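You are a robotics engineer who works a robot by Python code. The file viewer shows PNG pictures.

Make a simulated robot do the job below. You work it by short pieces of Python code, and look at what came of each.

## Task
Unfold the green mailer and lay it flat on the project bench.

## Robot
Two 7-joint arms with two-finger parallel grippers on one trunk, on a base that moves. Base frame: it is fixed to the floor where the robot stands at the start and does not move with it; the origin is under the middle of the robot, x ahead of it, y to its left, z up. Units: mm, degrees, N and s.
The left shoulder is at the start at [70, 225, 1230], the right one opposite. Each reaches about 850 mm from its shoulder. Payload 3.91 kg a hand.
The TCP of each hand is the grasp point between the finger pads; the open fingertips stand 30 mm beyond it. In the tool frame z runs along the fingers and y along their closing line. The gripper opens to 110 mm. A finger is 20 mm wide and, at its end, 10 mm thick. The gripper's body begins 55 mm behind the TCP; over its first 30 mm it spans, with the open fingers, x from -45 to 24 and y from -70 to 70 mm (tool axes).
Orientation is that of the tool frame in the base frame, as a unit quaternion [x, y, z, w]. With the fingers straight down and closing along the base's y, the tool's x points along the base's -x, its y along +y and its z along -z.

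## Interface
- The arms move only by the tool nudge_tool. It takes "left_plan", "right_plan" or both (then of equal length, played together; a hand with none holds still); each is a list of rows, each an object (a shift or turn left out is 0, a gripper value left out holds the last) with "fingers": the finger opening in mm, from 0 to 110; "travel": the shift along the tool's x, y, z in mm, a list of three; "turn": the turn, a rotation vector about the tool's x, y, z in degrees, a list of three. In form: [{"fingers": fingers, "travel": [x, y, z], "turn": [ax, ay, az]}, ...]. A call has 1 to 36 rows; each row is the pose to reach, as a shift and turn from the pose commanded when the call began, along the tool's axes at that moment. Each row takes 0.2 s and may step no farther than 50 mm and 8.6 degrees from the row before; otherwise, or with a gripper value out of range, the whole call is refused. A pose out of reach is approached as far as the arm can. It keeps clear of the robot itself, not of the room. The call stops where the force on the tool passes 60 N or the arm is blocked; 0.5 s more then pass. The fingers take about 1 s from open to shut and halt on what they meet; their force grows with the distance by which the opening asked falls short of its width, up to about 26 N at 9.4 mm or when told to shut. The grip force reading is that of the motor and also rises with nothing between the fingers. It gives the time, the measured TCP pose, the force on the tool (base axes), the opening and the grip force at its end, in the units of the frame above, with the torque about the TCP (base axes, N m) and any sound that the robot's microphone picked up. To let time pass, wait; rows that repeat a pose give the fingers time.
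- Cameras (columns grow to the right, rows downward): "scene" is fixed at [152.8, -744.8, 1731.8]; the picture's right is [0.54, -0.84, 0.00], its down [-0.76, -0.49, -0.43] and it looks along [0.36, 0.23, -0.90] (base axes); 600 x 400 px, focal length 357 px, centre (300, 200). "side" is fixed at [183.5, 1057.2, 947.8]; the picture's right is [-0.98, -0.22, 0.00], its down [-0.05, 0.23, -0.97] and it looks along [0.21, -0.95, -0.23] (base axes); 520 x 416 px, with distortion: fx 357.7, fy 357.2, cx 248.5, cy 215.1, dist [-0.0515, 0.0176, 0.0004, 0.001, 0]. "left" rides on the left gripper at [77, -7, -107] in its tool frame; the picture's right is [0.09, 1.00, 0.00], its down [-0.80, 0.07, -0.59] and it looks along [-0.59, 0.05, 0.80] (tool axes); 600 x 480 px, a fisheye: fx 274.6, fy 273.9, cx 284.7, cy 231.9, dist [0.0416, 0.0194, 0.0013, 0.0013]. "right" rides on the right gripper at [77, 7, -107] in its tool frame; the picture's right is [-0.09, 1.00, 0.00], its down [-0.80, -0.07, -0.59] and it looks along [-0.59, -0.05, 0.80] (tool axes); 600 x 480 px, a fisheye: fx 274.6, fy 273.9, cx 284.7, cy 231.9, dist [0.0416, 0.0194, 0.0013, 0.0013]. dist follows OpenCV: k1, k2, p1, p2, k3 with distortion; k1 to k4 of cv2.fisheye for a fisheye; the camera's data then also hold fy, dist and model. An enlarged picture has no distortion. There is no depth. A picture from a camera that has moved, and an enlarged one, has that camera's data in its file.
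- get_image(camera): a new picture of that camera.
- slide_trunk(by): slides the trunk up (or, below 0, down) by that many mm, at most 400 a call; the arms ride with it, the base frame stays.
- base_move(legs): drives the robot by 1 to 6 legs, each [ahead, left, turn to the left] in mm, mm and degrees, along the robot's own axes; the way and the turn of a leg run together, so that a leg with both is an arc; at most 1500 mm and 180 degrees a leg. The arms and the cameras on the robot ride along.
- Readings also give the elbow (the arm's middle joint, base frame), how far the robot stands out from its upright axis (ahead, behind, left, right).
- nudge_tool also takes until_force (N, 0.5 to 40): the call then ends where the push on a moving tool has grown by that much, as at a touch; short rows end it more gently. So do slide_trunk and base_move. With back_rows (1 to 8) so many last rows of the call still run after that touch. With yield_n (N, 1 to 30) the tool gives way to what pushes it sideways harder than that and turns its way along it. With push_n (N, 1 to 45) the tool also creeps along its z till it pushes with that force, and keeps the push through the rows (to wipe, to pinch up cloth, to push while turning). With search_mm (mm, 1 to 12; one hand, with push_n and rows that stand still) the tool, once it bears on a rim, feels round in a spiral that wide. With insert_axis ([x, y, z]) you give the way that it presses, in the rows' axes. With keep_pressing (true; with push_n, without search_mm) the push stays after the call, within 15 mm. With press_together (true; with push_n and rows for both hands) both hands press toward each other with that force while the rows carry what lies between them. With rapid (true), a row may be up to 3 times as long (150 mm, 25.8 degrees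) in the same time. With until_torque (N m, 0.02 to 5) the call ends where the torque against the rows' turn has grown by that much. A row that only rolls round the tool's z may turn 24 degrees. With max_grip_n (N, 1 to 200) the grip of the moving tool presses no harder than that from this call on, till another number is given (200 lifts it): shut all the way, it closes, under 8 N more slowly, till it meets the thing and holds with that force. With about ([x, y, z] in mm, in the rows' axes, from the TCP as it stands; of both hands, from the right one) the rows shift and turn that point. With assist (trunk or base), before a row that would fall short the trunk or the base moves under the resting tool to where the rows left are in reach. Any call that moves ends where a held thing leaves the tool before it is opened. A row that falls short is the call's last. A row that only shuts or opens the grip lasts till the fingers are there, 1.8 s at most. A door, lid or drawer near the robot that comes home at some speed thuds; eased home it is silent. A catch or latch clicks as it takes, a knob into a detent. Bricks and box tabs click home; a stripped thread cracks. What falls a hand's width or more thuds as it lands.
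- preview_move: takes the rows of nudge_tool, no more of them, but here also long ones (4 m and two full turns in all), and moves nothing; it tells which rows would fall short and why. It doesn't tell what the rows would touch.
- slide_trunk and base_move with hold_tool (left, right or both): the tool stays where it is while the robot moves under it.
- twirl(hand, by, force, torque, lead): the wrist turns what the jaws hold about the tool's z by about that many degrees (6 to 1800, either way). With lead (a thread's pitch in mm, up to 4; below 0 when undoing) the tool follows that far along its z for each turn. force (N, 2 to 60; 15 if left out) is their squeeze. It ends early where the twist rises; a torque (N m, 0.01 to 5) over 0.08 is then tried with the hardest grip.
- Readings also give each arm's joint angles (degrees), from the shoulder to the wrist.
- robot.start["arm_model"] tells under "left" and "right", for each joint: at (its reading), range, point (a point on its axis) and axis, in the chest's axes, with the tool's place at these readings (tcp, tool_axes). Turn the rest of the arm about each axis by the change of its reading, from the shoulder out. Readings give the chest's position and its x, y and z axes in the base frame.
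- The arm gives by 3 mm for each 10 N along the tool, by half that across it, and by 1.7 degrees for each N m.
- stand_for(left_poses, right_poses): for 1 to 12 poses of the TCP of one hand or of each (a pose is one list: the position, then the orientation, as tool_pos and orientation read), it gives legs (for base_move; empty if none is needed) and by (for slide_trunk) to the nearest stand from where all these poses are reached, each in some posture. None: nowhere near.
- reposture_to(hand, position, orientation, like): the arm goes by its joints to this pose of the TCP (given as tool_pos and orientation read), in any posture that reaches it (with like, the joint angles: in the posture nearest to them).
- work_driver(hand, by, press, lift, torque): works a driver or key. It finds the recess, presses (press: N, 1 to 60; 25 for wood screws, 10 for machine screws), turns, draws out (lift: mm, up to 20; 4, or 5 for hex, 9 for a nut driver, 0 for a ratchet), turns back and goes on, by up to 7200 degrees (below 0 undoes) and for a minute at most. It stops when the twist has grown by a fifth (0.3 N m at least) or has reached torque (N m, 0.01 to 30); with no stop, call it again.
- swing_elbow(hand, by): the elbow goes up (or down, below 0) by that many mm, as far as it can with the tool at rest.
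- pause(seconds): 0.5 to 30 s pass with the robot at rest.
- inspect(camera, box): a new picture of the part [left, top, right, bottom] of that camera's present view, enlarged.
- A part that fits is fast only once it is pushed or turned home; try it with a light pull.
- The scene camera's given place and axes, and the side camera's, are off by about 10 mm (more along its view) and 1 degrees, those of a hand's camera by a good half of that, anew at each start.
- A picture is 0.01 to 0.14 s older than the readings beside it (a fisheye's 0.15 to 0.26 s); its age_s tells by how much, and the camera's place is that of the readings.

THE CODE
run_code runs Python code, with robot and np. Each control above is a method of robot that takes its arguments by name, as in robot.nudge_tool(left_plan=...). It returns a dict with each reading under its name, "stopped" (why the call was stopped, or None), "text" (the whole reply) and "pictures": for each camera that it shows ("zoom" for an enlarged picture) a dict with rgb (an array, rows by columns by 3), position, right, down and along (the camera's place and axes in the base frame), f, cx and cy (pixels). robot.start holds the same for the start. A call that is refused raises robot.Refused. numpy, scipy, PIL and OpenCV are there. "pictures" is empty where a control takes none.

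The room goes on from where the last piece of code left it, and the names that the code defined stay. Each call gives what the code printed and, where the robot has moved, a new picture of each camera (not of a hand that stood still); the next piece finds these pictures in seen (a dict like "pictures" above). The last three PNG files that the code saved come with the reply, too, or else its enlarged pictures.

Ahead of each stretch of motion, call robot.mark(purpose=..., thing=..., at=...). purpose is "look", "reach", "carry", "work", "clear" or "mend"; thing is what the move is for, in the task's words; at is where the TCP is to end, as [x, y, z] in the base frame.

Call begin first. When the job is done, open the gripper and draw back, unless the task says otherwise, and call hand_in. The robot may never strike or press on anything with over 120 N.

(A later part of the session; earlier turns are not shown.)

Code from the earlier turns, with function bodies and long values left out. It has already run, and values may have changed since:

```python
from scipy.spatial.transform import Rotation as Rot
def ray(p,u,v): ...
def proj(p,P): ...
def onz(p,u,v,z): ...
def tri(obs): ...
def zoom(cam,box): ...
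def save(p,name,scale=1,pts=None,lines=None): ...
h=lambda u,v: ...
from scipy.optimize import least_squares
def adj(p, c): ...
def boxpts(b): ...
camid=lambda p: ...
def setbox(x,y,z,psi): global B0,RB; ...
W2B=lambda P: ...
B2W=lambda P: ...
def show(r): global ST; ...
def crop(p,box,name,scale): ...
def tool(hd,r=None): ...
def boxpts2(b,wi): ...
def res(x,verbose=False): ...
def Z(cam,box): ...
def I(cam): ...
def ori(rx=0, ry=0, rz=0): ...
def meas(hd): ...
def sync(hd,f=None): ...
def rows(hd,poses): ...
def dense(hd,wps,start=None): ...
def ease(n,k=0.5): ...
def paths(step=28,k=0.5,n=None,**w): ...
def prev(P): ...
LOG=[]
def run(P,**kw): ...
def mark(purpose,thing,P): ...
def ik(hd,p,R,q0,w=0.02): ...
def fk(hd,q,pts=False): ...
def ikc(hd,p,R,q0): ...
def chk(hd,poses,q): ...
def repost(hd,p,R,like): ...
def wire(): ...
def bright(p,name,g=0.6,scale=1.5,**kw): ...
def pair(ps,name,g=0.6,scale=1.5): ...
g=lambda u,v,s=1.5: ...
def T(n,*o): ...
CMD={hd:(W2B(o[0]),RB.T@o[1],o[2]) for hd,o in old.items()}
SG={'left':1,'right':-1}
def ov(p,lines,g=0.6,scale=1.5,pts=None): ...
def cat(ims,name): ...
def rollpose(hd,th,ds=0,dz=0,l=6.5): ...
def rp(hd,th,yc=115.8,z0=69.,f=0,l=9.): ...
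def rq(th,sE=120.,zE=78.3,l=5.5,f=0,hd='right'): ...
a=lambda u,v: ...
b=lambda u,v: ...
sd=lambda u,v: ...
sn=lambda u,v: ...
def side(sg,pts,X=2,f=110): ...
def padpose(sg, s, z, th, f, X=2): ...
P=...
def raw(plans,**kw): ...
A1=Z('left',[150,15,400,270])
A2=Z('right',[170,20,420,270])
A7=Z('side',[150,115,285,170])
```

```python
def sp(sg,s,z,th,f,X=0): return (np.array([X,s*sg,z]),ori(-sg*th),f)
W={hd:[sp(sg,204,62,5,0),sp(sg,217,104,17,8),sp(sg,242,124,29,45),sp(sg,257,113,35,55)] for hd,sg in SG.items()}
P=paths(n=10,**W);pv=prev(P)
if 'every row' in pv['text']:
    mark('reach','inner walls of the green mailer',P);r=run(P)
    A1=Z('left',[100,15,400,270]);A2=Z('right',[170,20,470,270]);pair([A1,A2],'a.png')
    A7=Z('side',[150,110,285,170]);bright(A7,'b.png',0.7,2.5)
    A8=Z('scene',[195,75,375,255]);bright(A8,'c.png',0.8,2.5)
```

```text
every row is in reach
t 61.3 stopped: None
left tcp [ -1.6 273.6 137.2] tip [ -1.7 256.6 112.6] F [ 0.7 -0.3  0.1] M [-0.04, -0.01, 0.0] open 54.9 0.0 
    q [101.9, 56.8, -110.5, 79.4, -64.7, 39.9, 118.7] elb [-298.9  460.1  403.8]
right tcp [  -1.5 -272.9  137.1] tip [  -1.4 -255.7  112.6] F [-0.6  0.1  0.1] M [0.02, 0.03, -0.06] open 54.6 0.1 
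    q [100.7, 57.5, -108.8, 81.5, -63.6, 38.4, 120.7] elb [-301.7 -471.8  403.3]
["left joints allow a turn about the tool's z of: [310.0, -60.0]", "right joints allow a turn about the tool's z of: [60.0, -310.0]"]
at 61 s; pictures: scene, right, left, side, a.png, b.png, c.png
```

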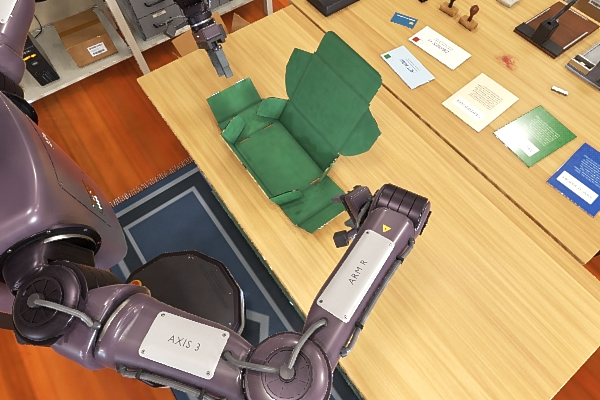

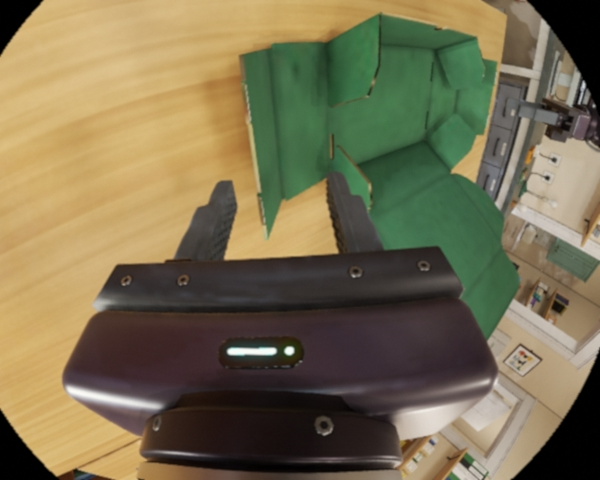

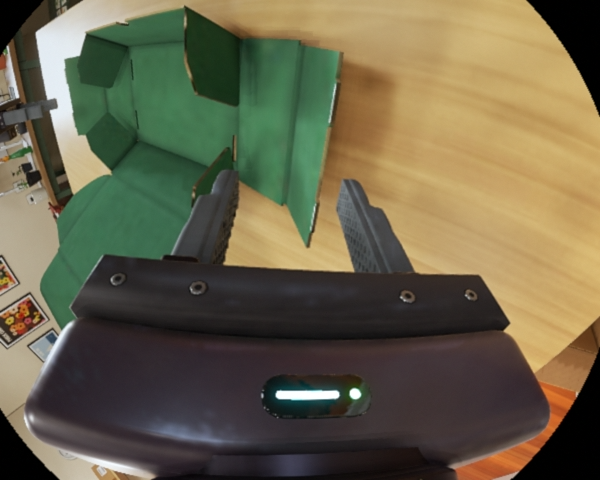

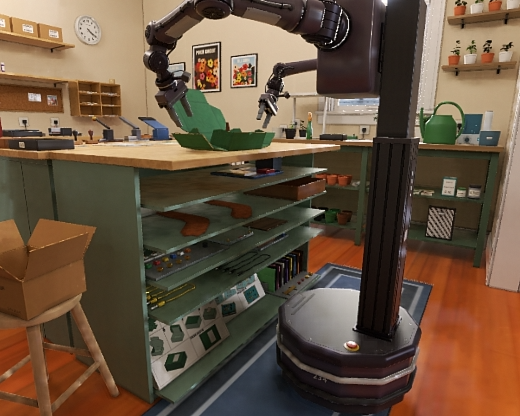

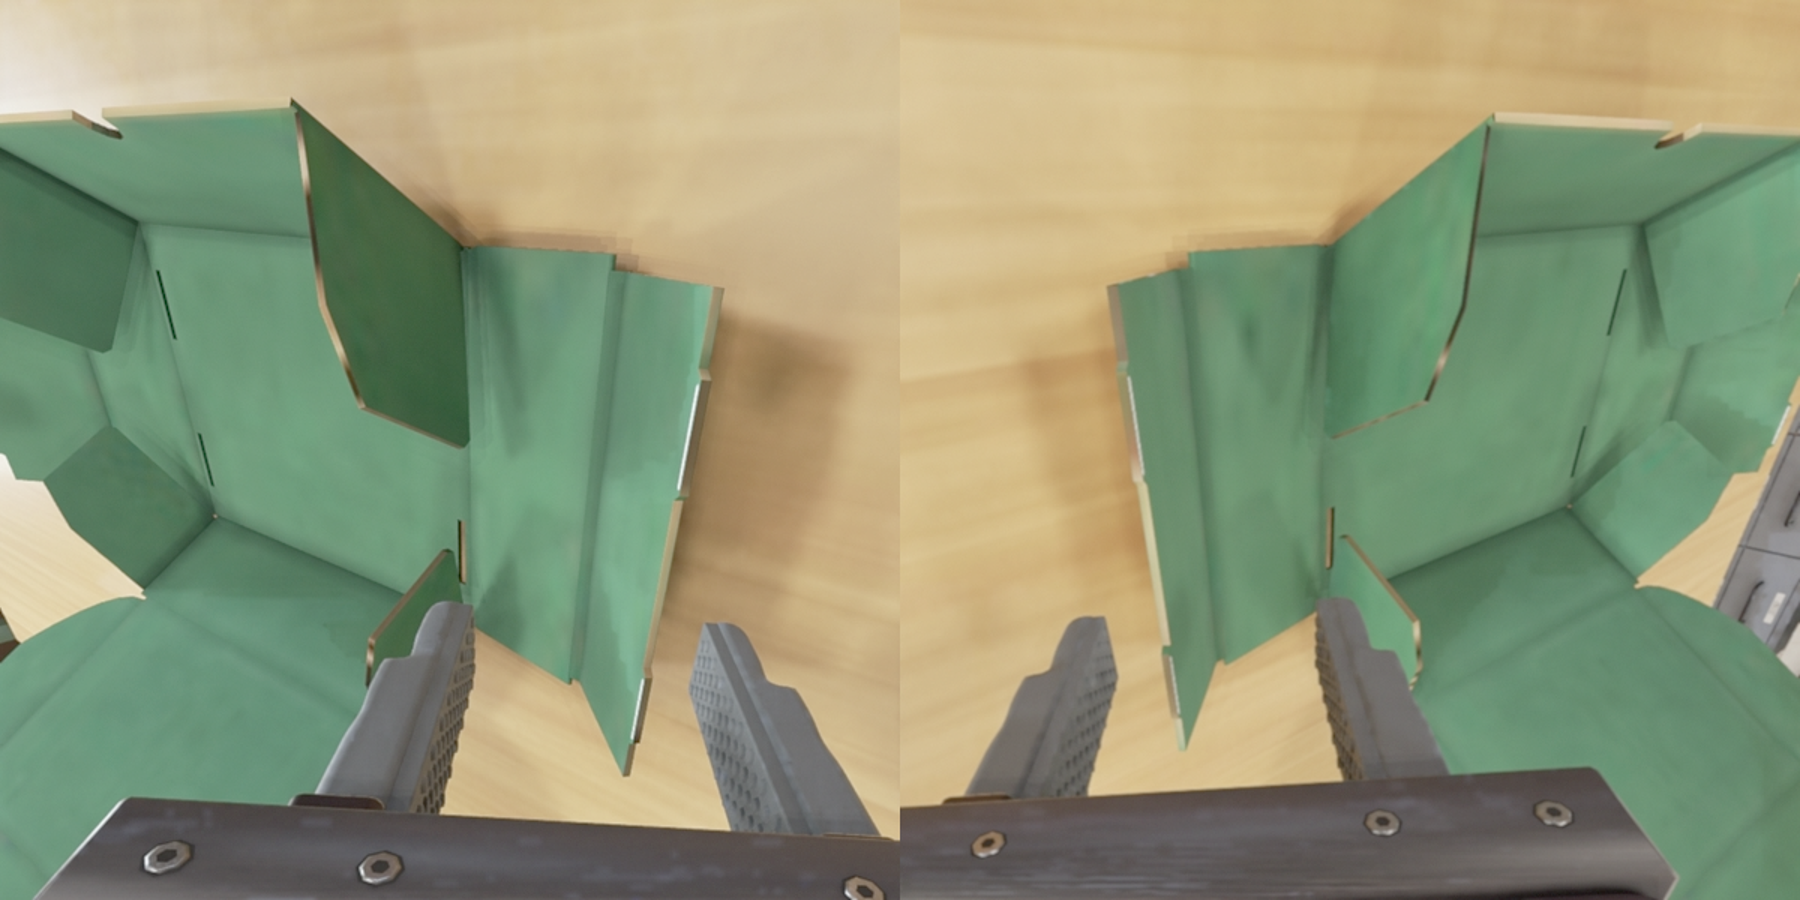

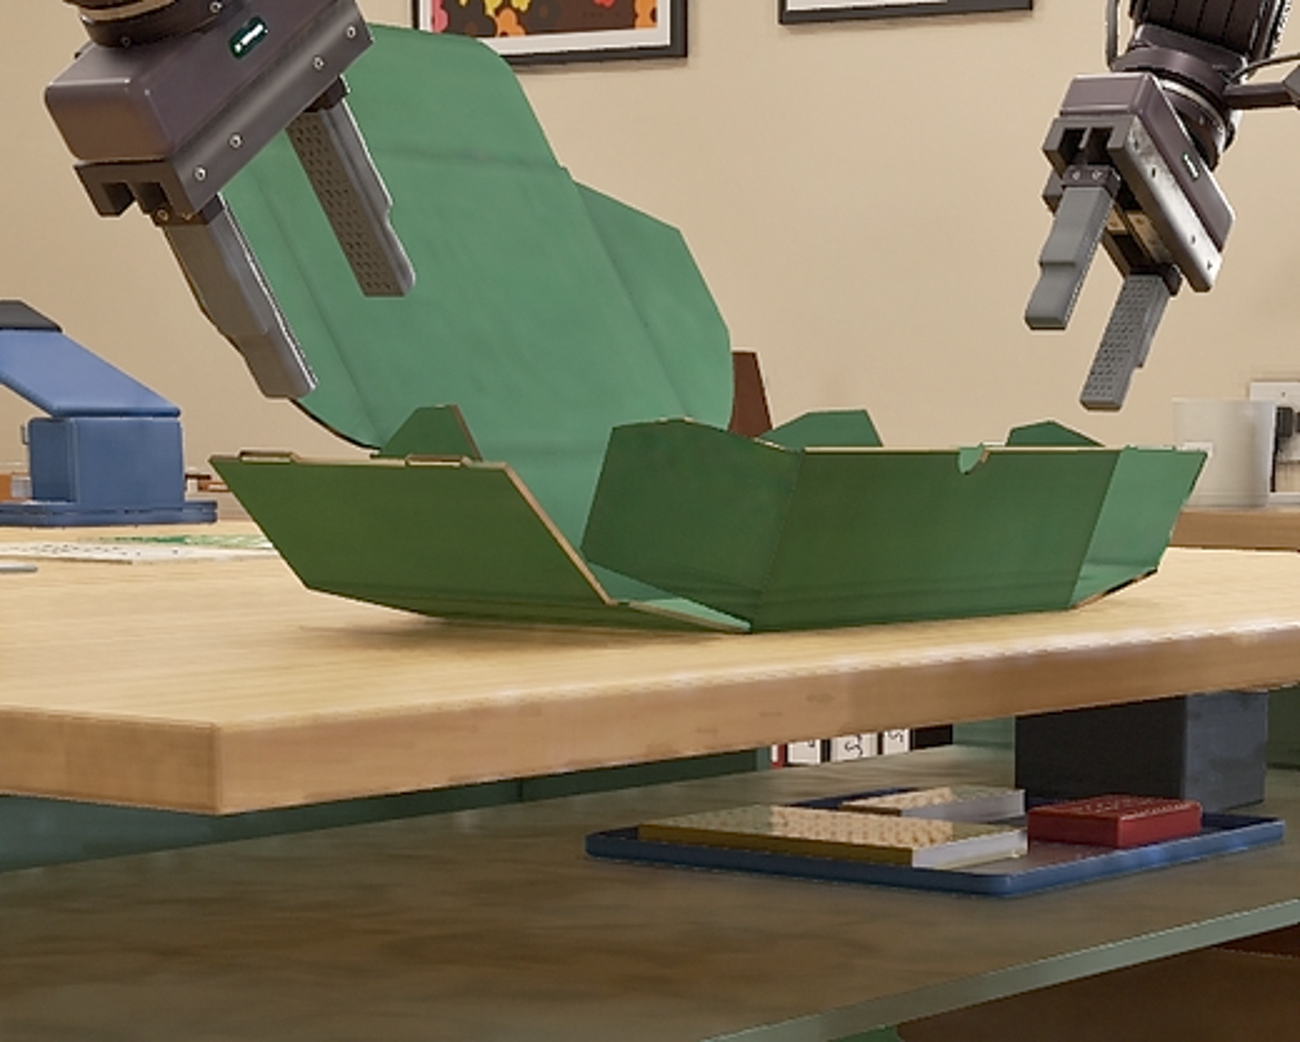

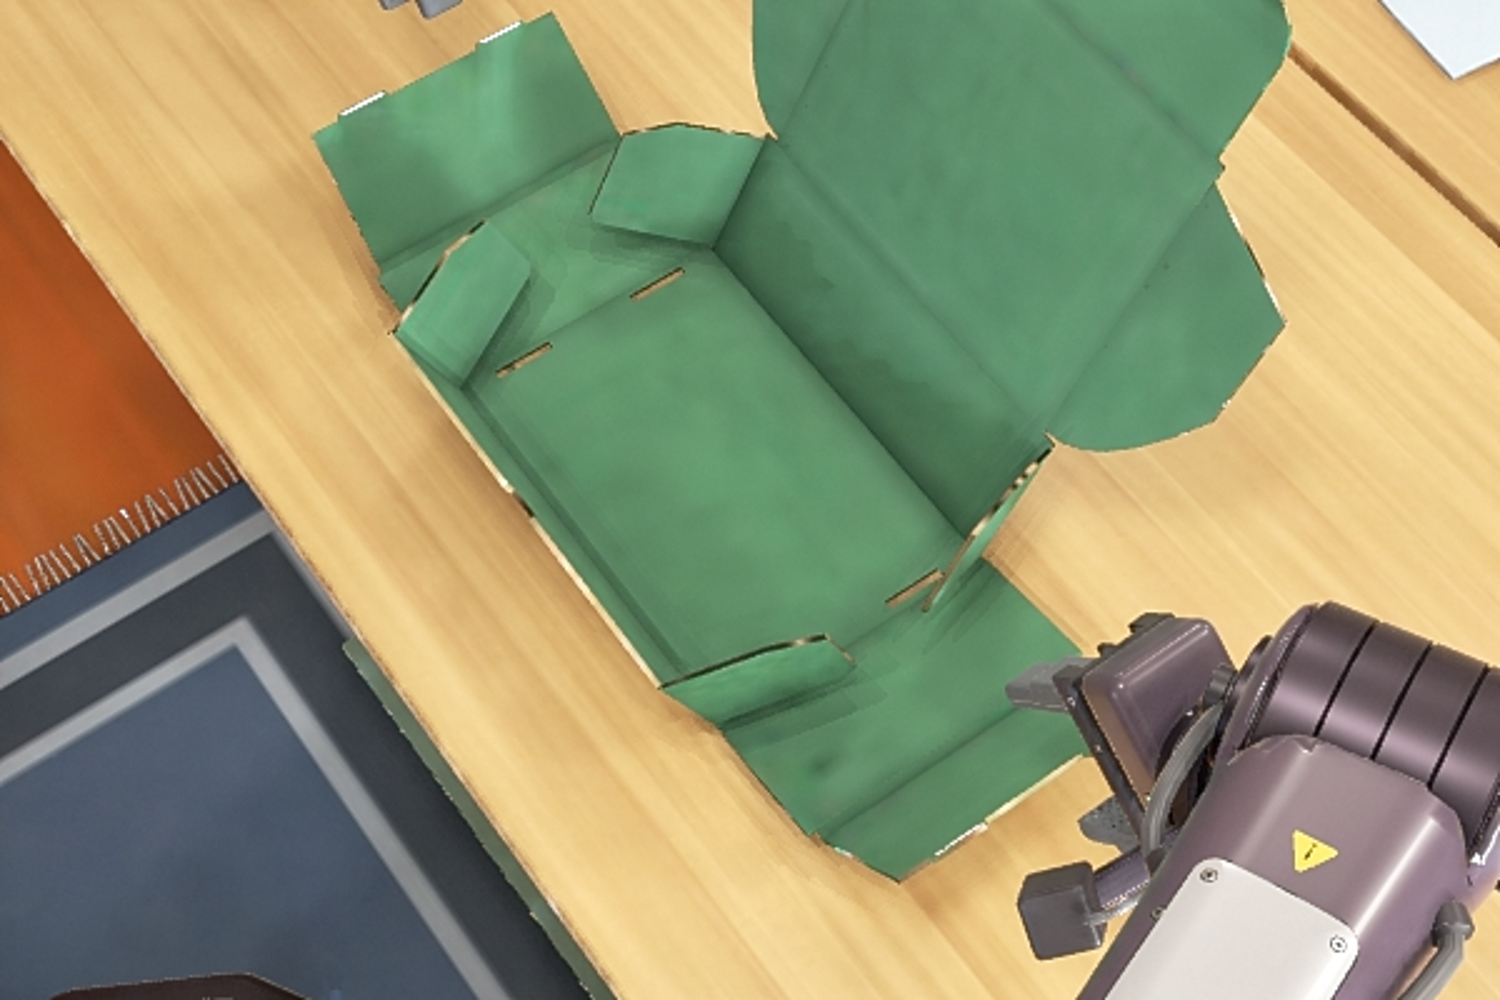

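```python
DIM=dict(a=121.5,w=80.3,ho=74.5,hs=6.9,hi=72.,xi=76.,xe=73.,c=79.,hf=74.,e=118.4,le=72.,hb=75.,ll=152.,lt=73.,lw=177.)
def blank(t,D=None):
    D=D or DIM;P={};c_=lambda a:np.cos(np.radians(a));s_=lambda a:np.sin(np.radians(a))
    for n,sg in(('L',1),('R',-1)):
        o=t['o'+n];s=o+t['h1'+n];i=s+t['h2'+n]
        p0=np.array([D['a'],0]);p1=p0+D['ho']*np.array([c_(o),s_(o)]);p2=p1+D['hs']*np.array([c_(s),s_(s)]);p3=p2+D['hi']*np.array([c_(i),s_(i)])
        for m,sx in(('f',-1),('b',1)):
            for k,p,x in(('S0',p0,D['c']),('H1',p1,D['w']),('H1s',p1,D['xi']),('H2',p2,D['xi']),('E',p3,D['xe'])): P[k+n+m]=np.array([sx*x,sg*p[0],p[1]])
        for m,sx,an,H in(('f',-1,t['F'],D['hf']),('b',1,t['B'],D['hb'])):
            u=np.array([sx*c_(an),0,s_(an)]);nn=np.array([-sx*s_(an),0,c_(an)]);o0=np.array([sx*D['c'],sg*D['e'],0])
            v=np.array([0,sg,0])*c_(t['e'+n+m])+nn*s_(t['e'+n+m])
            P['T'+n+m]=o0+H*u;P['e0'+n+m]=o0+2*u
            for k,(hh,l) in dict(e1=(5,D['le']-5),e2=(10,D['le']),e3=(61,D['le']),e4=(72,47),e5=(72,0)).items(): P[k+n+m]=o0+hh*u+l*v
        u=np.array([c_(t['B']+t['lid']),0,s_(t['B']+t['lid'])]);o0=P['T'+n+'b']*[1,0,1];y=np.array([0,sg,0])
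        P['l0'+n]=o0+111*y;P['l1'+n]=o0+111*y+D['ll']*u;P['w1'+n]=o0+D['lw']*y+(D['ll']-29)*u;P['w0'+n]=o0+D['lw']*y+65*u;P['l2'+n]=o0+106*y+(D['ll']+D['lt'])*u
    R=Rot.from_euler('xyz',[t.get('rx',0),t.get('ry',0),t['rz']],degrees=True).as_matrix()
    return {k:R@v+[t['x'],t['y'],t['z']+1.4] for k,v in P.items()}
def blines(t):
    P=blank(t);L=[]
    for n in'LR':
        L.append([P[k] for k in('S0%sf'%n,'H1%sf'%n,'H1%sb'%n,'S0%sb'%n,'S0%sf'%n)]);L.append([P[k] for k in('H1s%sf'%n,'H2%sf'%n,'E%sf'%n,'E%sb'%n,'H2%sb'%n,'H1s%sb'%n)])
        for m in'fb':L.append([P[k+n+m] for k in('T','e0','e1','e2','e3','e4','e5')])
        L.append([P[k+n] for k in('l0','w0','w1','l1','l2')])
    for k in('TLf','S0Lf','S0Lb','TLb','l1L','l2L'):L.append([P[k],P[k.replace('L','R')]])
    return L
def fit(t,obs,keys,dims=(),verbose=True):
    def un(x):
        tt=dict(t);tt.update(zip(keys,x));D=dict(DIM);D.update(zip(dims,x[len(keys):]));return tt,D
    x0=np.array([t.get(k,0) for k in keys]+[DIM[k] for k in dims],float)
    def f(x):
        P=blank(*un(x));r=[]
        for k,(p,u,v) in obs:
            X=B2W(P[k]);r+=list((proj(p,X)[0]-[u,v])*np.linalg.norm(X-p['position'])/p['f'])
        return np.r_[r,0.02*(x-x0)]
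    s=least_squares(f,x0,loss='soft_l1',f_scale=2);tt,D=un(s.x)
    if verbose:
        print({k:round(float(tt[k]),1) for k in keys},{k:round(float(D[k]),1) for k in dims})
        e=np.linalg.norm(s.fun[:2*len(obs)].reshape(-1,2),axis=1);print('rms',np.sqrt((e**2).mean()).round(1),[(k,round(float(x),1)) for (k,_),x in zip(obs,e) if x>4])
    return tt
TH=dict(x=0,y=0,z=0,rz=0,oL=13,h1L=0,h2L=35,oR=13,h1R=0,h2R=35,F=70,B=63,lid=-2,eLf=70,eRf=70,eLb=70,eRb=70)
obs=[('S0Lf',a(466,247)),('H1Lf',a(615,254)),('H2Lf',a(626,271)),('ELf',a(719,287)),('ELb',a(627,775)),('H2Lb',a(579,681)),('H1Lb',a(572,685)),('TLf',a(293,103)),('e3Lf',a(361,407)),('e4Lf',a(322,301)),('S0Rf',a(138,222)),('S0Rb',a(215,516)),('TRb',a(141,590)),
('S0Rf',b(1331,245)),('H1Rf',b(1189,252)),('H2Rf',b(1177,270)),('ERf',b(1112,285)),('ERb',b(1183,750)),('H2Rb',b(1216,661)),('H1Rb',b(1225,665)),('TRf',b(1492,118)),('e3Rf',b(1428,402)),('e4Rf',b(1465,308)),('S0Lf',b(1642,223)),('S0Lb',b(1569,506)),('TLb',b(1638,581)),
('ELb',sd(211,458)),('ELf',sd(508,466)),('H2Lb',sd(306,587)),('H2Lf',sd(612,602)),('S0Lf',sd(749,630)),('TLf',sd(803,450)),('TRf',sd(1121,450)),('S0Rf',sd(1072,605)),('ERf',sd(1204,451)),('e3Lf',sd(612,427)),('e4Lf',sd(685,419)),('e3Lb',sd(455,405)),
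('ELf',sn(314,134)),('ELb',sn(553,11)),('TLf',sn(391,332)),('TRf',sn(661,687)),('S0Rf',sn(722,730)),('H1Rf',sn(813,836)),('ERf',sn(899,881)),('TLb',sn(768,135)),('TRb',sn(1052,445)),('S0Lb',sn(712,247)),('e3Lb',sn(623,135)),('e3Rf',sn(826,636)),('e3Rb',a(0,0))][:-1]
obs+=[('e2Rb',sn(927,609)),('e2Lb',sn(591,213)),('w1R',sn(1285,321)),('w0R',sn(1218,419)),('l1R',sn(1224,165)),('w1R',sd(679,229)),('l1R',sd(566,167))]
TH=fit(TH,obs,list(TH),('a','ho','hi','hf','hb','le','ll'))
cat([ov(A1,blines(TH)),ov(A2,blines(TH))],'a.png')
```

```text
{'x': -5.2, 'y': -2.2, 'z': 0.6, 'rz': -0.7, 'oL': 9.6, 'h1L': -1.7, 'h2L': 34.0, 'oR': 10.0, 'h1R': 32.5, 'h2R': 2.5, 'F': 71.3, 'B': 60.0, 'lid': -5.2, 'eLf': 69.3, 'eRf': 70.9, 'eLb': 70.6, 'eRb': 67.5} {'a': 121.6, 'ho': 72.5, 'hi': 72.7, 'hf': 75.9, 'hb': 74.8, 'le': 73.5, 'll': 154.3}
rms 3.9 [('S0Lf', 4.9), ('S0Rf', 6.3), ('S0Rb', 4.3), ('S0Rf', 8.2), ('TLb', 4.3), ('H2Lb', 5.9), ('TLf', 6.5), ('TRf', 7.7), ('S0Rf', 4.3), ('ERf', 6.3), ('e3Lf', 7.3), ('e4Lf', 6.0), ('e3Lb', 7.2), ('H1Rf', 5.4), ('ERf', 5.2), ('TLb', 4.1), ('S0Lb', 4.4), ('e3Rf', 4.0), ('w0R', 5.9)]
at 61 s; pictures: a.png
```

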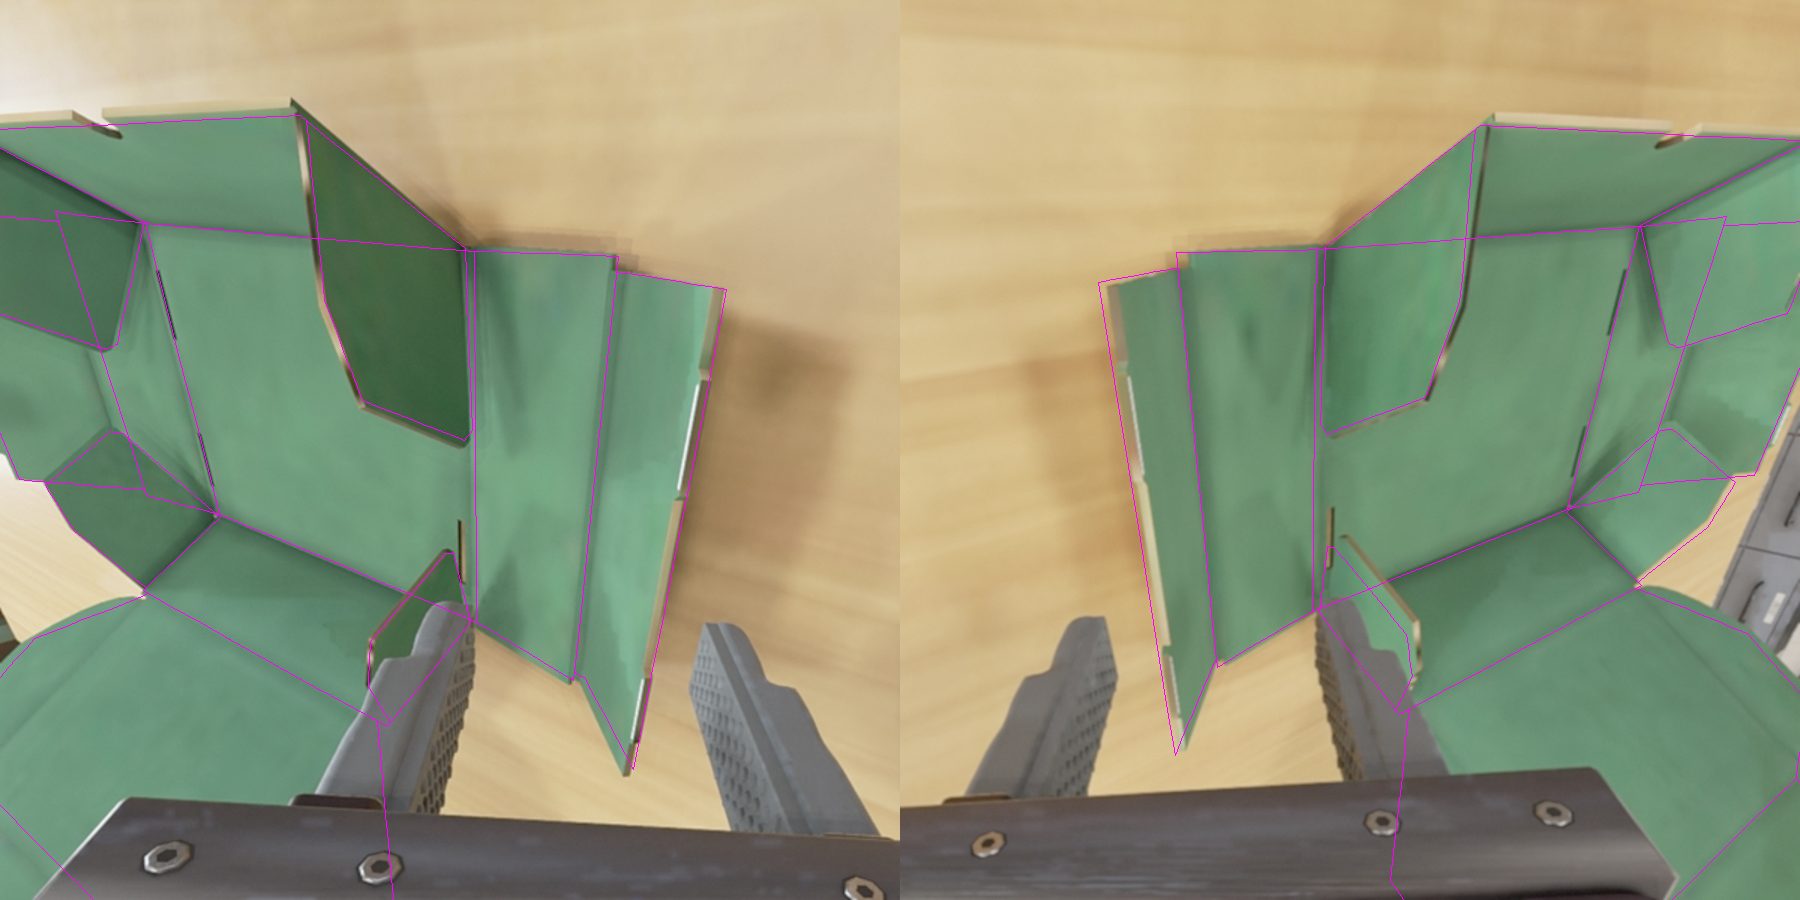

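```python
DIM.update(ho=73.5,hf=75.5,le=73,ll=154)
e_=lambda a:np.array([np.cos(np.radians(a)),np.sin(np.radians(a))])
def chain(go,gi,d=37.,dz=0):
    return np.array([121.3,1.4+dz])+73.5*e_(go)+6.9*e_(go+0.5*(gi-go)-(20 if gi>go else 0)*min(1,(gi-go)/34))+d*e_(gi)
print(chain(10,44),chain(48,12))
c=chain(10,44);c1=chain(10,44,85)
W={hd:[sp(sg,*c1,44,50),sp(sg,*c,46,34)] for hd,sg in SG.items()}
P=paths(n=7,**W)
P={hd:x+[(x[-1][0],x[-1][1],0)] for hd,x in P.items()}
BEND={hd:[sp(sg,*chain(10+38*u,44-32*u,dz=3*min(1,3*u)),46+32*u,0) for u in ease(14,0.6)] for hd,sg in SG.items()}
pv=prev({hd:P[hd]+BEND[hd] for hd in SG})
if 'every row' in pv['text']:
    mark('reach','inner walls of the green mailer',P);r=run(P,max_grip_n=20)
    A1=Z('left',[100,15,400,270]);A2=Z('right',[170,20,470,270]);pair([A1,A2],'a.png')
```

```text
[227.1  40.7] [212.6  67.2]
every row is in reach
t 65.8 stopped: None
left tcp [ -0.4 246.8  61.2] tip [ -0.4 225.2  40.4] F [-1.1 -2.  -0.3] M [-0.09, -0.08, -0.06] open 2.2 22.7 
    q [87.7, 55.7, -108.7, 75.1, -48.6, 46.1, 119.8] elb [-291.4  458.8  358. ]
right tcp [  -0.2 -245.9   61.9] tip [  -0.2 -224.3   41.1] F [0.1 2.4 0.2] M [0.08, 0.12, 0.01] open 2.5 18.1 
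    q [86.7, 55.8, -107.1, 76.7, -48.1, 44.4, 121.3] elb [-290.8 -467.1  355. ]
["left joints allow a turn about the tool's z of: [310.0, -60.0]", "right joints allow a turn about the tool's z of: [60.0, -320.0]"]
at 66 s; pictures: scene, right, left, side, a.png
```

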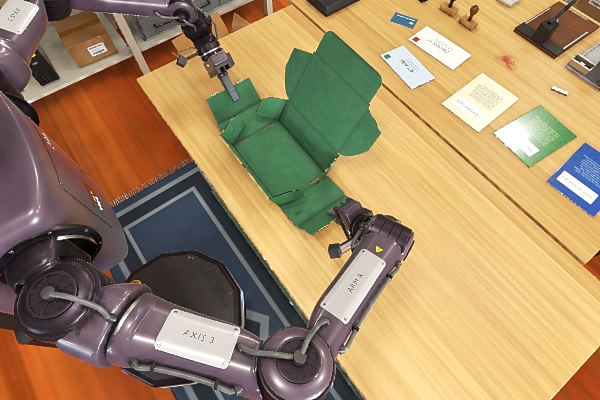

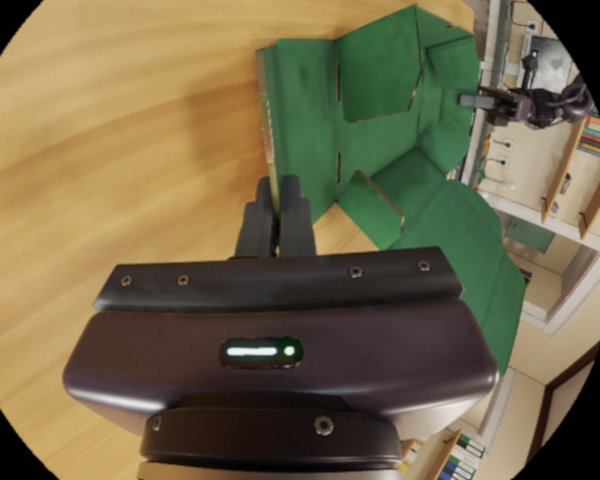

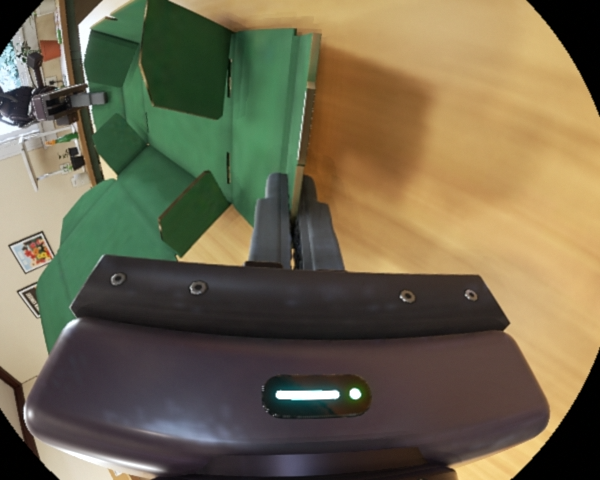

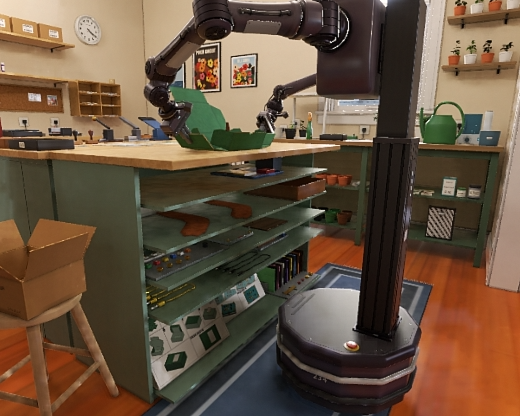

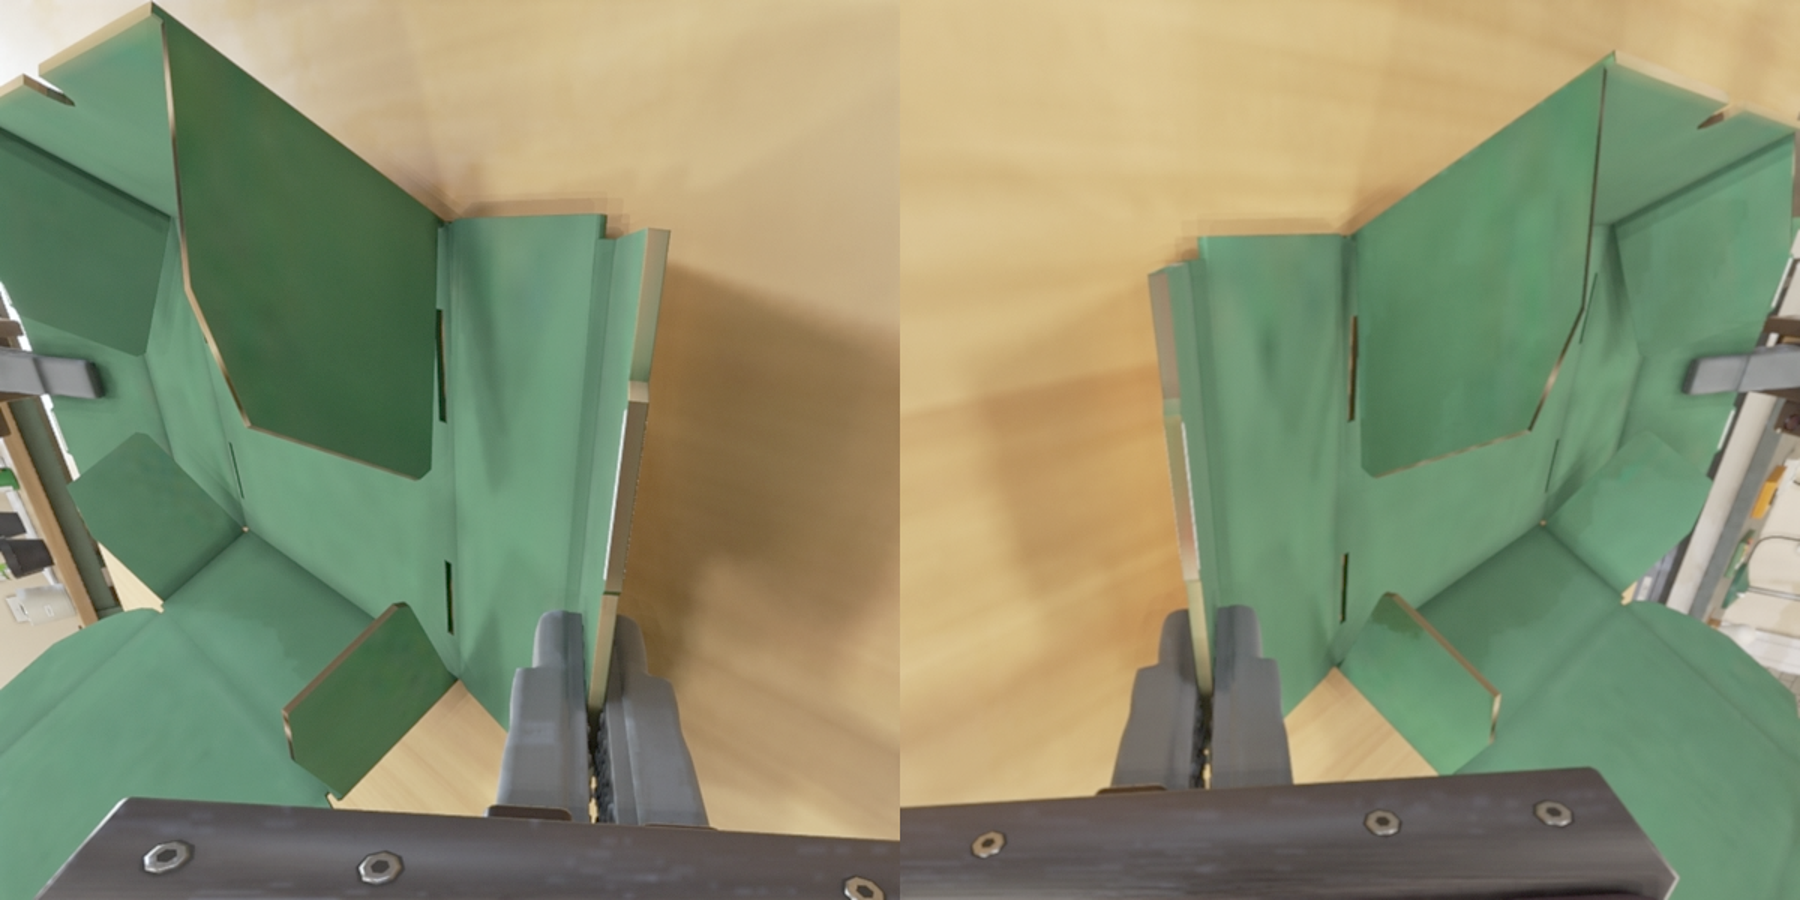

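```python
mark('work','rim creases of the green mailer',BEND);r=run(BEND)
A1=Z('left',[170,5,400,240]);A2=Z('right',[170,10,400,240]);pair([A1,A2],'a.png')
A7=Z('side',[165,115,285,165]);bright(A7,'b.png',0.7,2.5)
A8=Z('scene',[195,75,375,255]);bright(A8,'c.png',0.8,2.5)
```

```text
t 69.6 stopped: None
left tcp [ -0.6 239.2  76.8] tip [ -0.6 209.9  70.4] F [-0.2  0.3 -0.1] M [0.09, -0.01, 0.01] open 2.2 22.0 
    q [68.3, 54.2, -93.4, 62.1, -36.3, 74.2, 119.5] elb [-298.4  452.4  301.6]
right tcp [   0.2 -240.4   75. ] tip [   0.2 -211.1   68.6] F [-0.3 -1.1 -0.7] M [-0.08, 0.07, 0.06] open 2.5 18.6 
    q [66.8, 54.9, -91.8, 64.5, -34.3, 71.9, 121.6] elb [-301.8 -464.8  295.4]
["left joints allow a turn about the tool's z of: [360.0, -90.0]", "right joints allow a turn about the tool's z of: [90.0, -360.0]"]
at 70 s; pictures: scene, right, left, side, a.png, b.png, c.png
```

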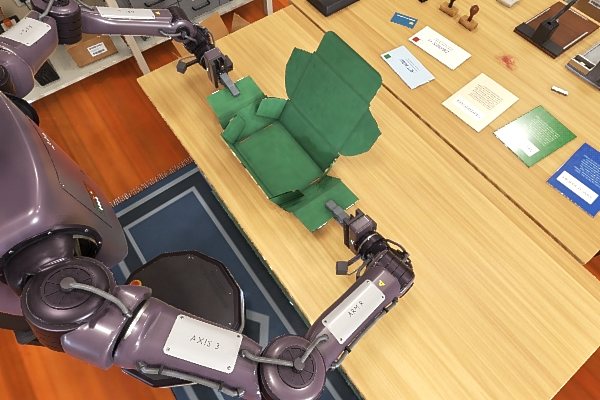

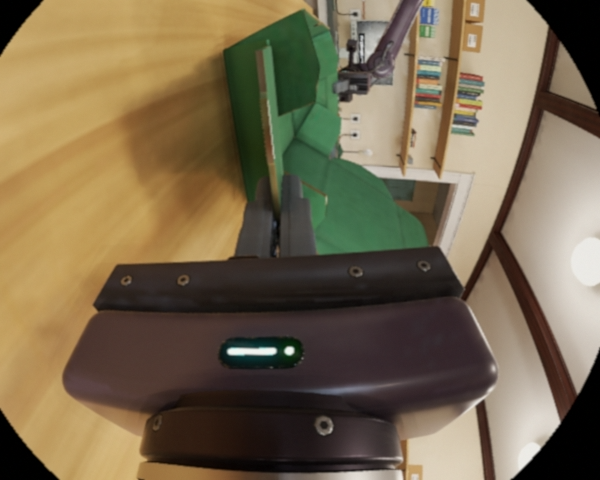

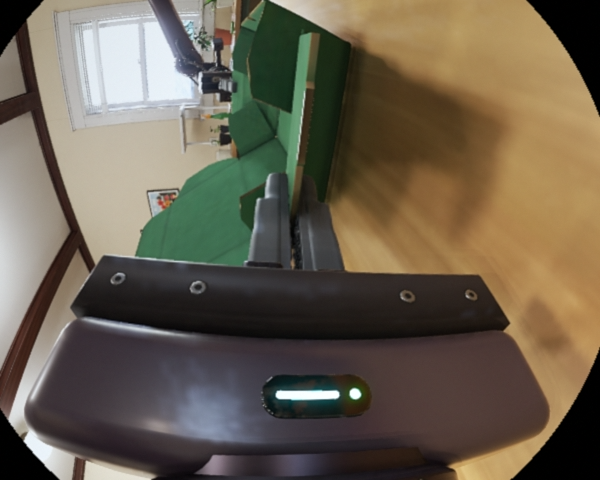

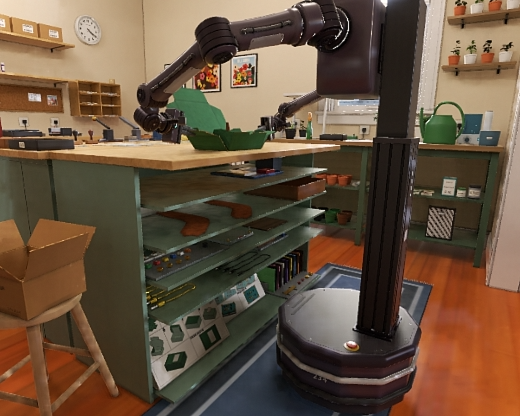

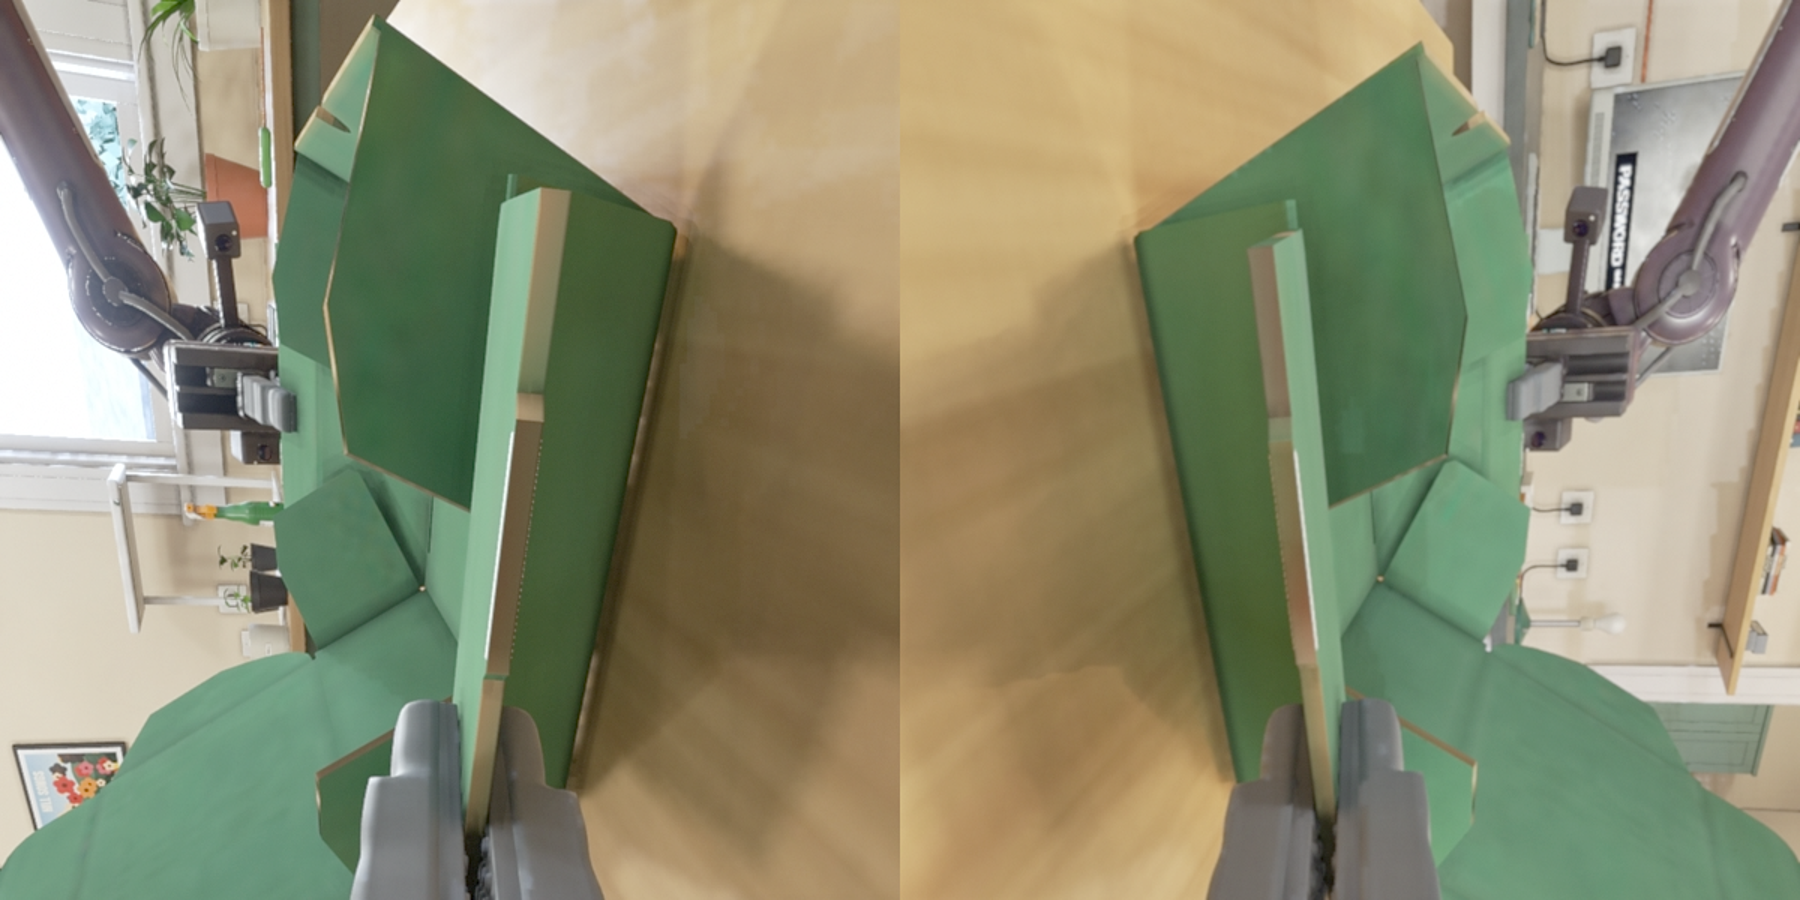

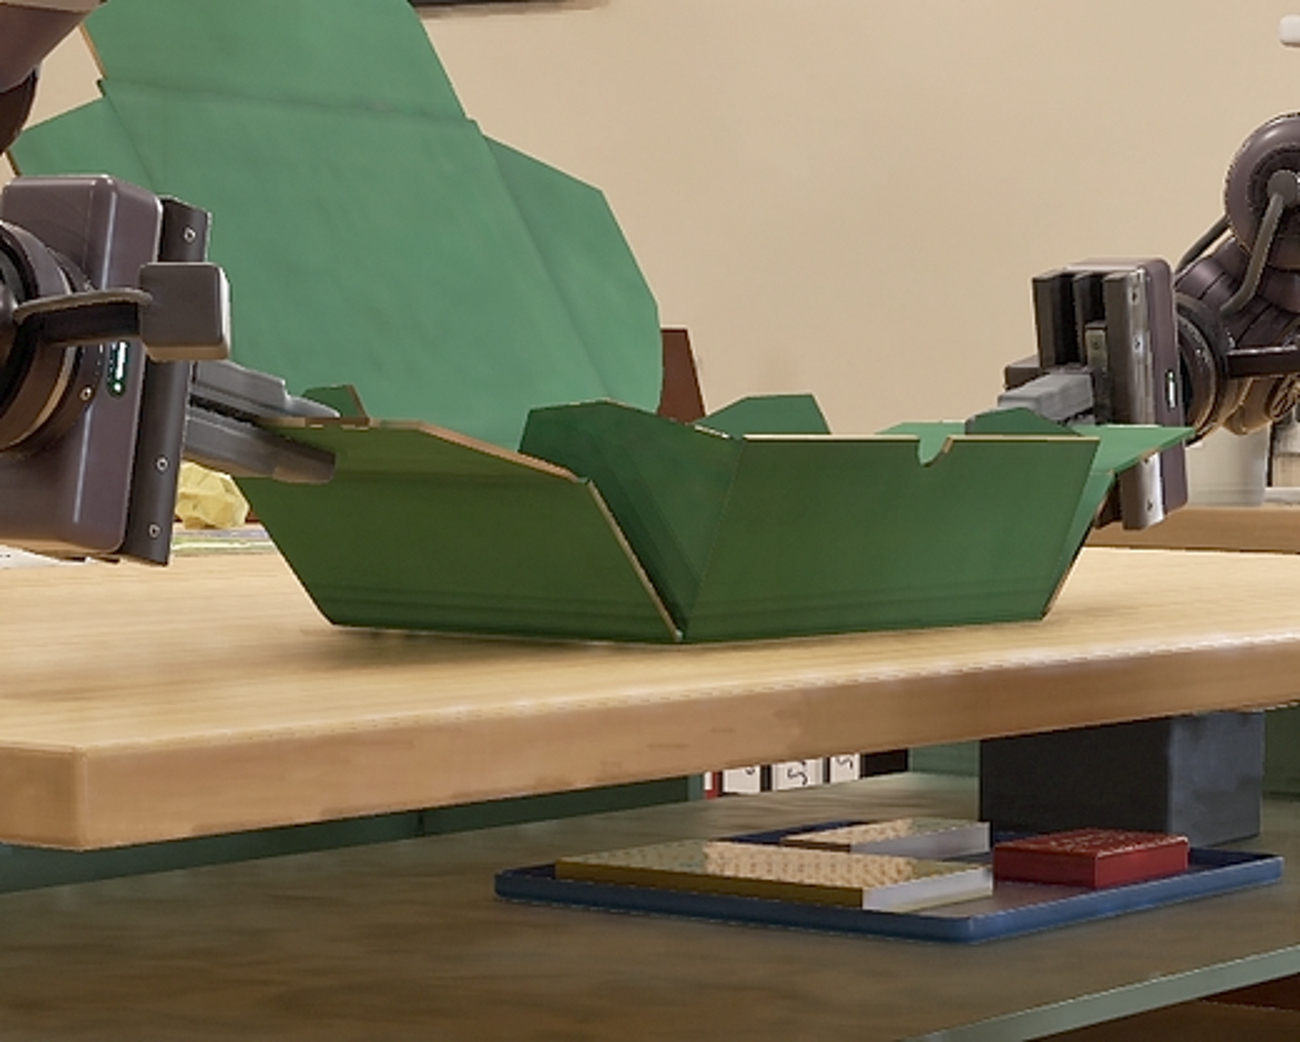

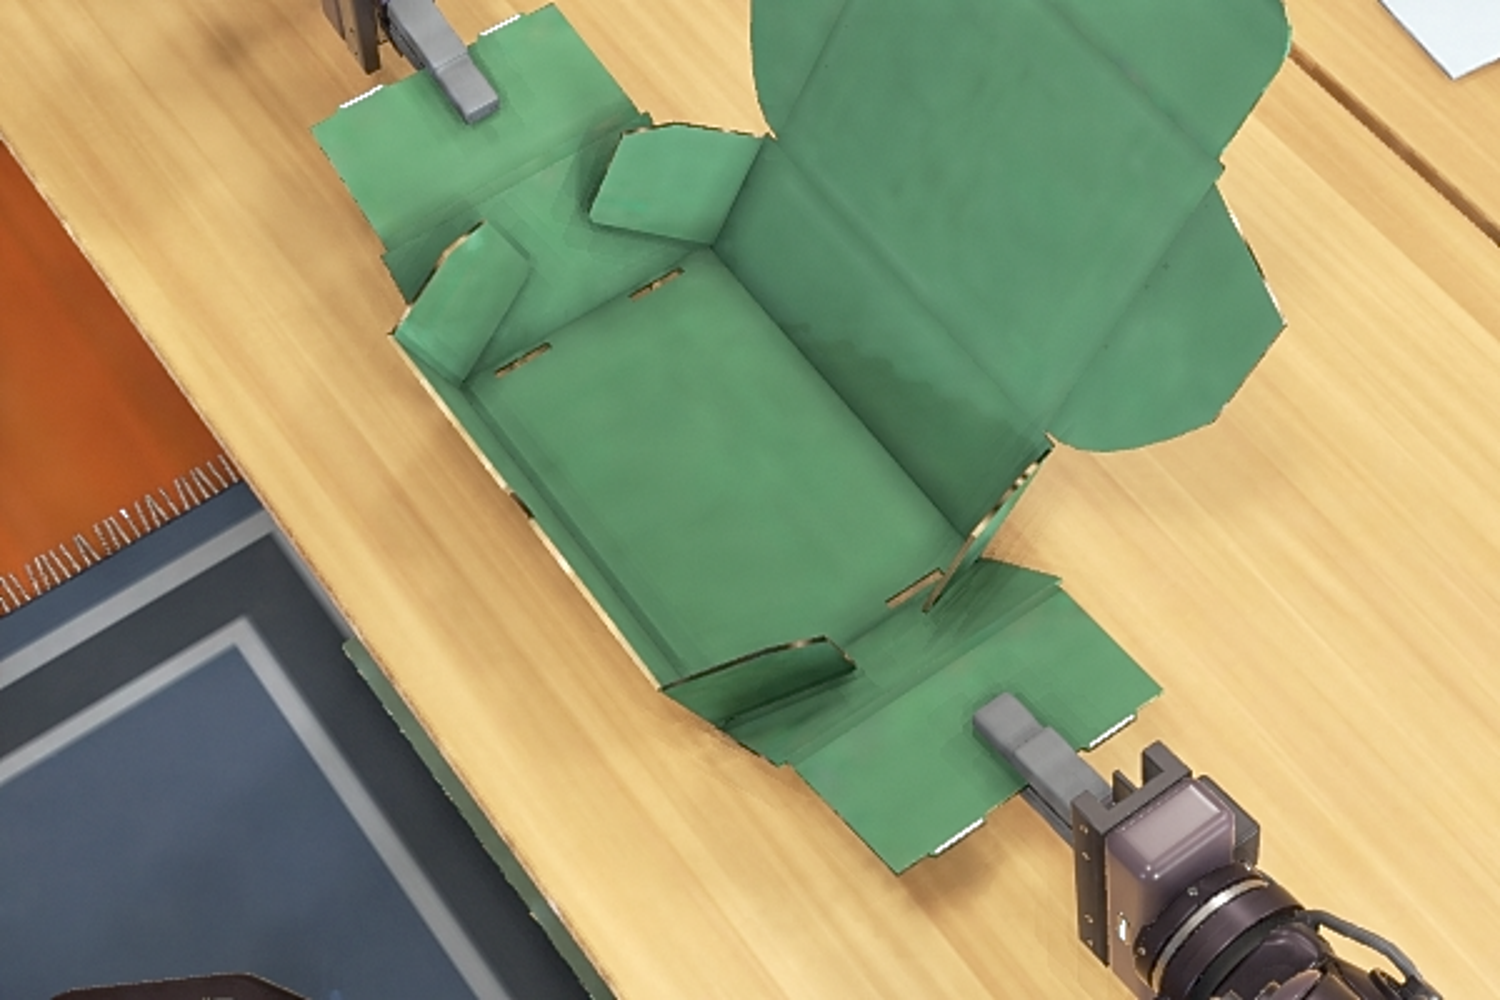

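```python
A9=Z('side',[205,124,235,148]);bright(A9,'b.png',0.7,2.5)
A10=Z('scene',[283,205,320,235]);bright(A10,'c.png',0.7,2)
```

```text
at 70 s; pictures: b.png, c.png
```

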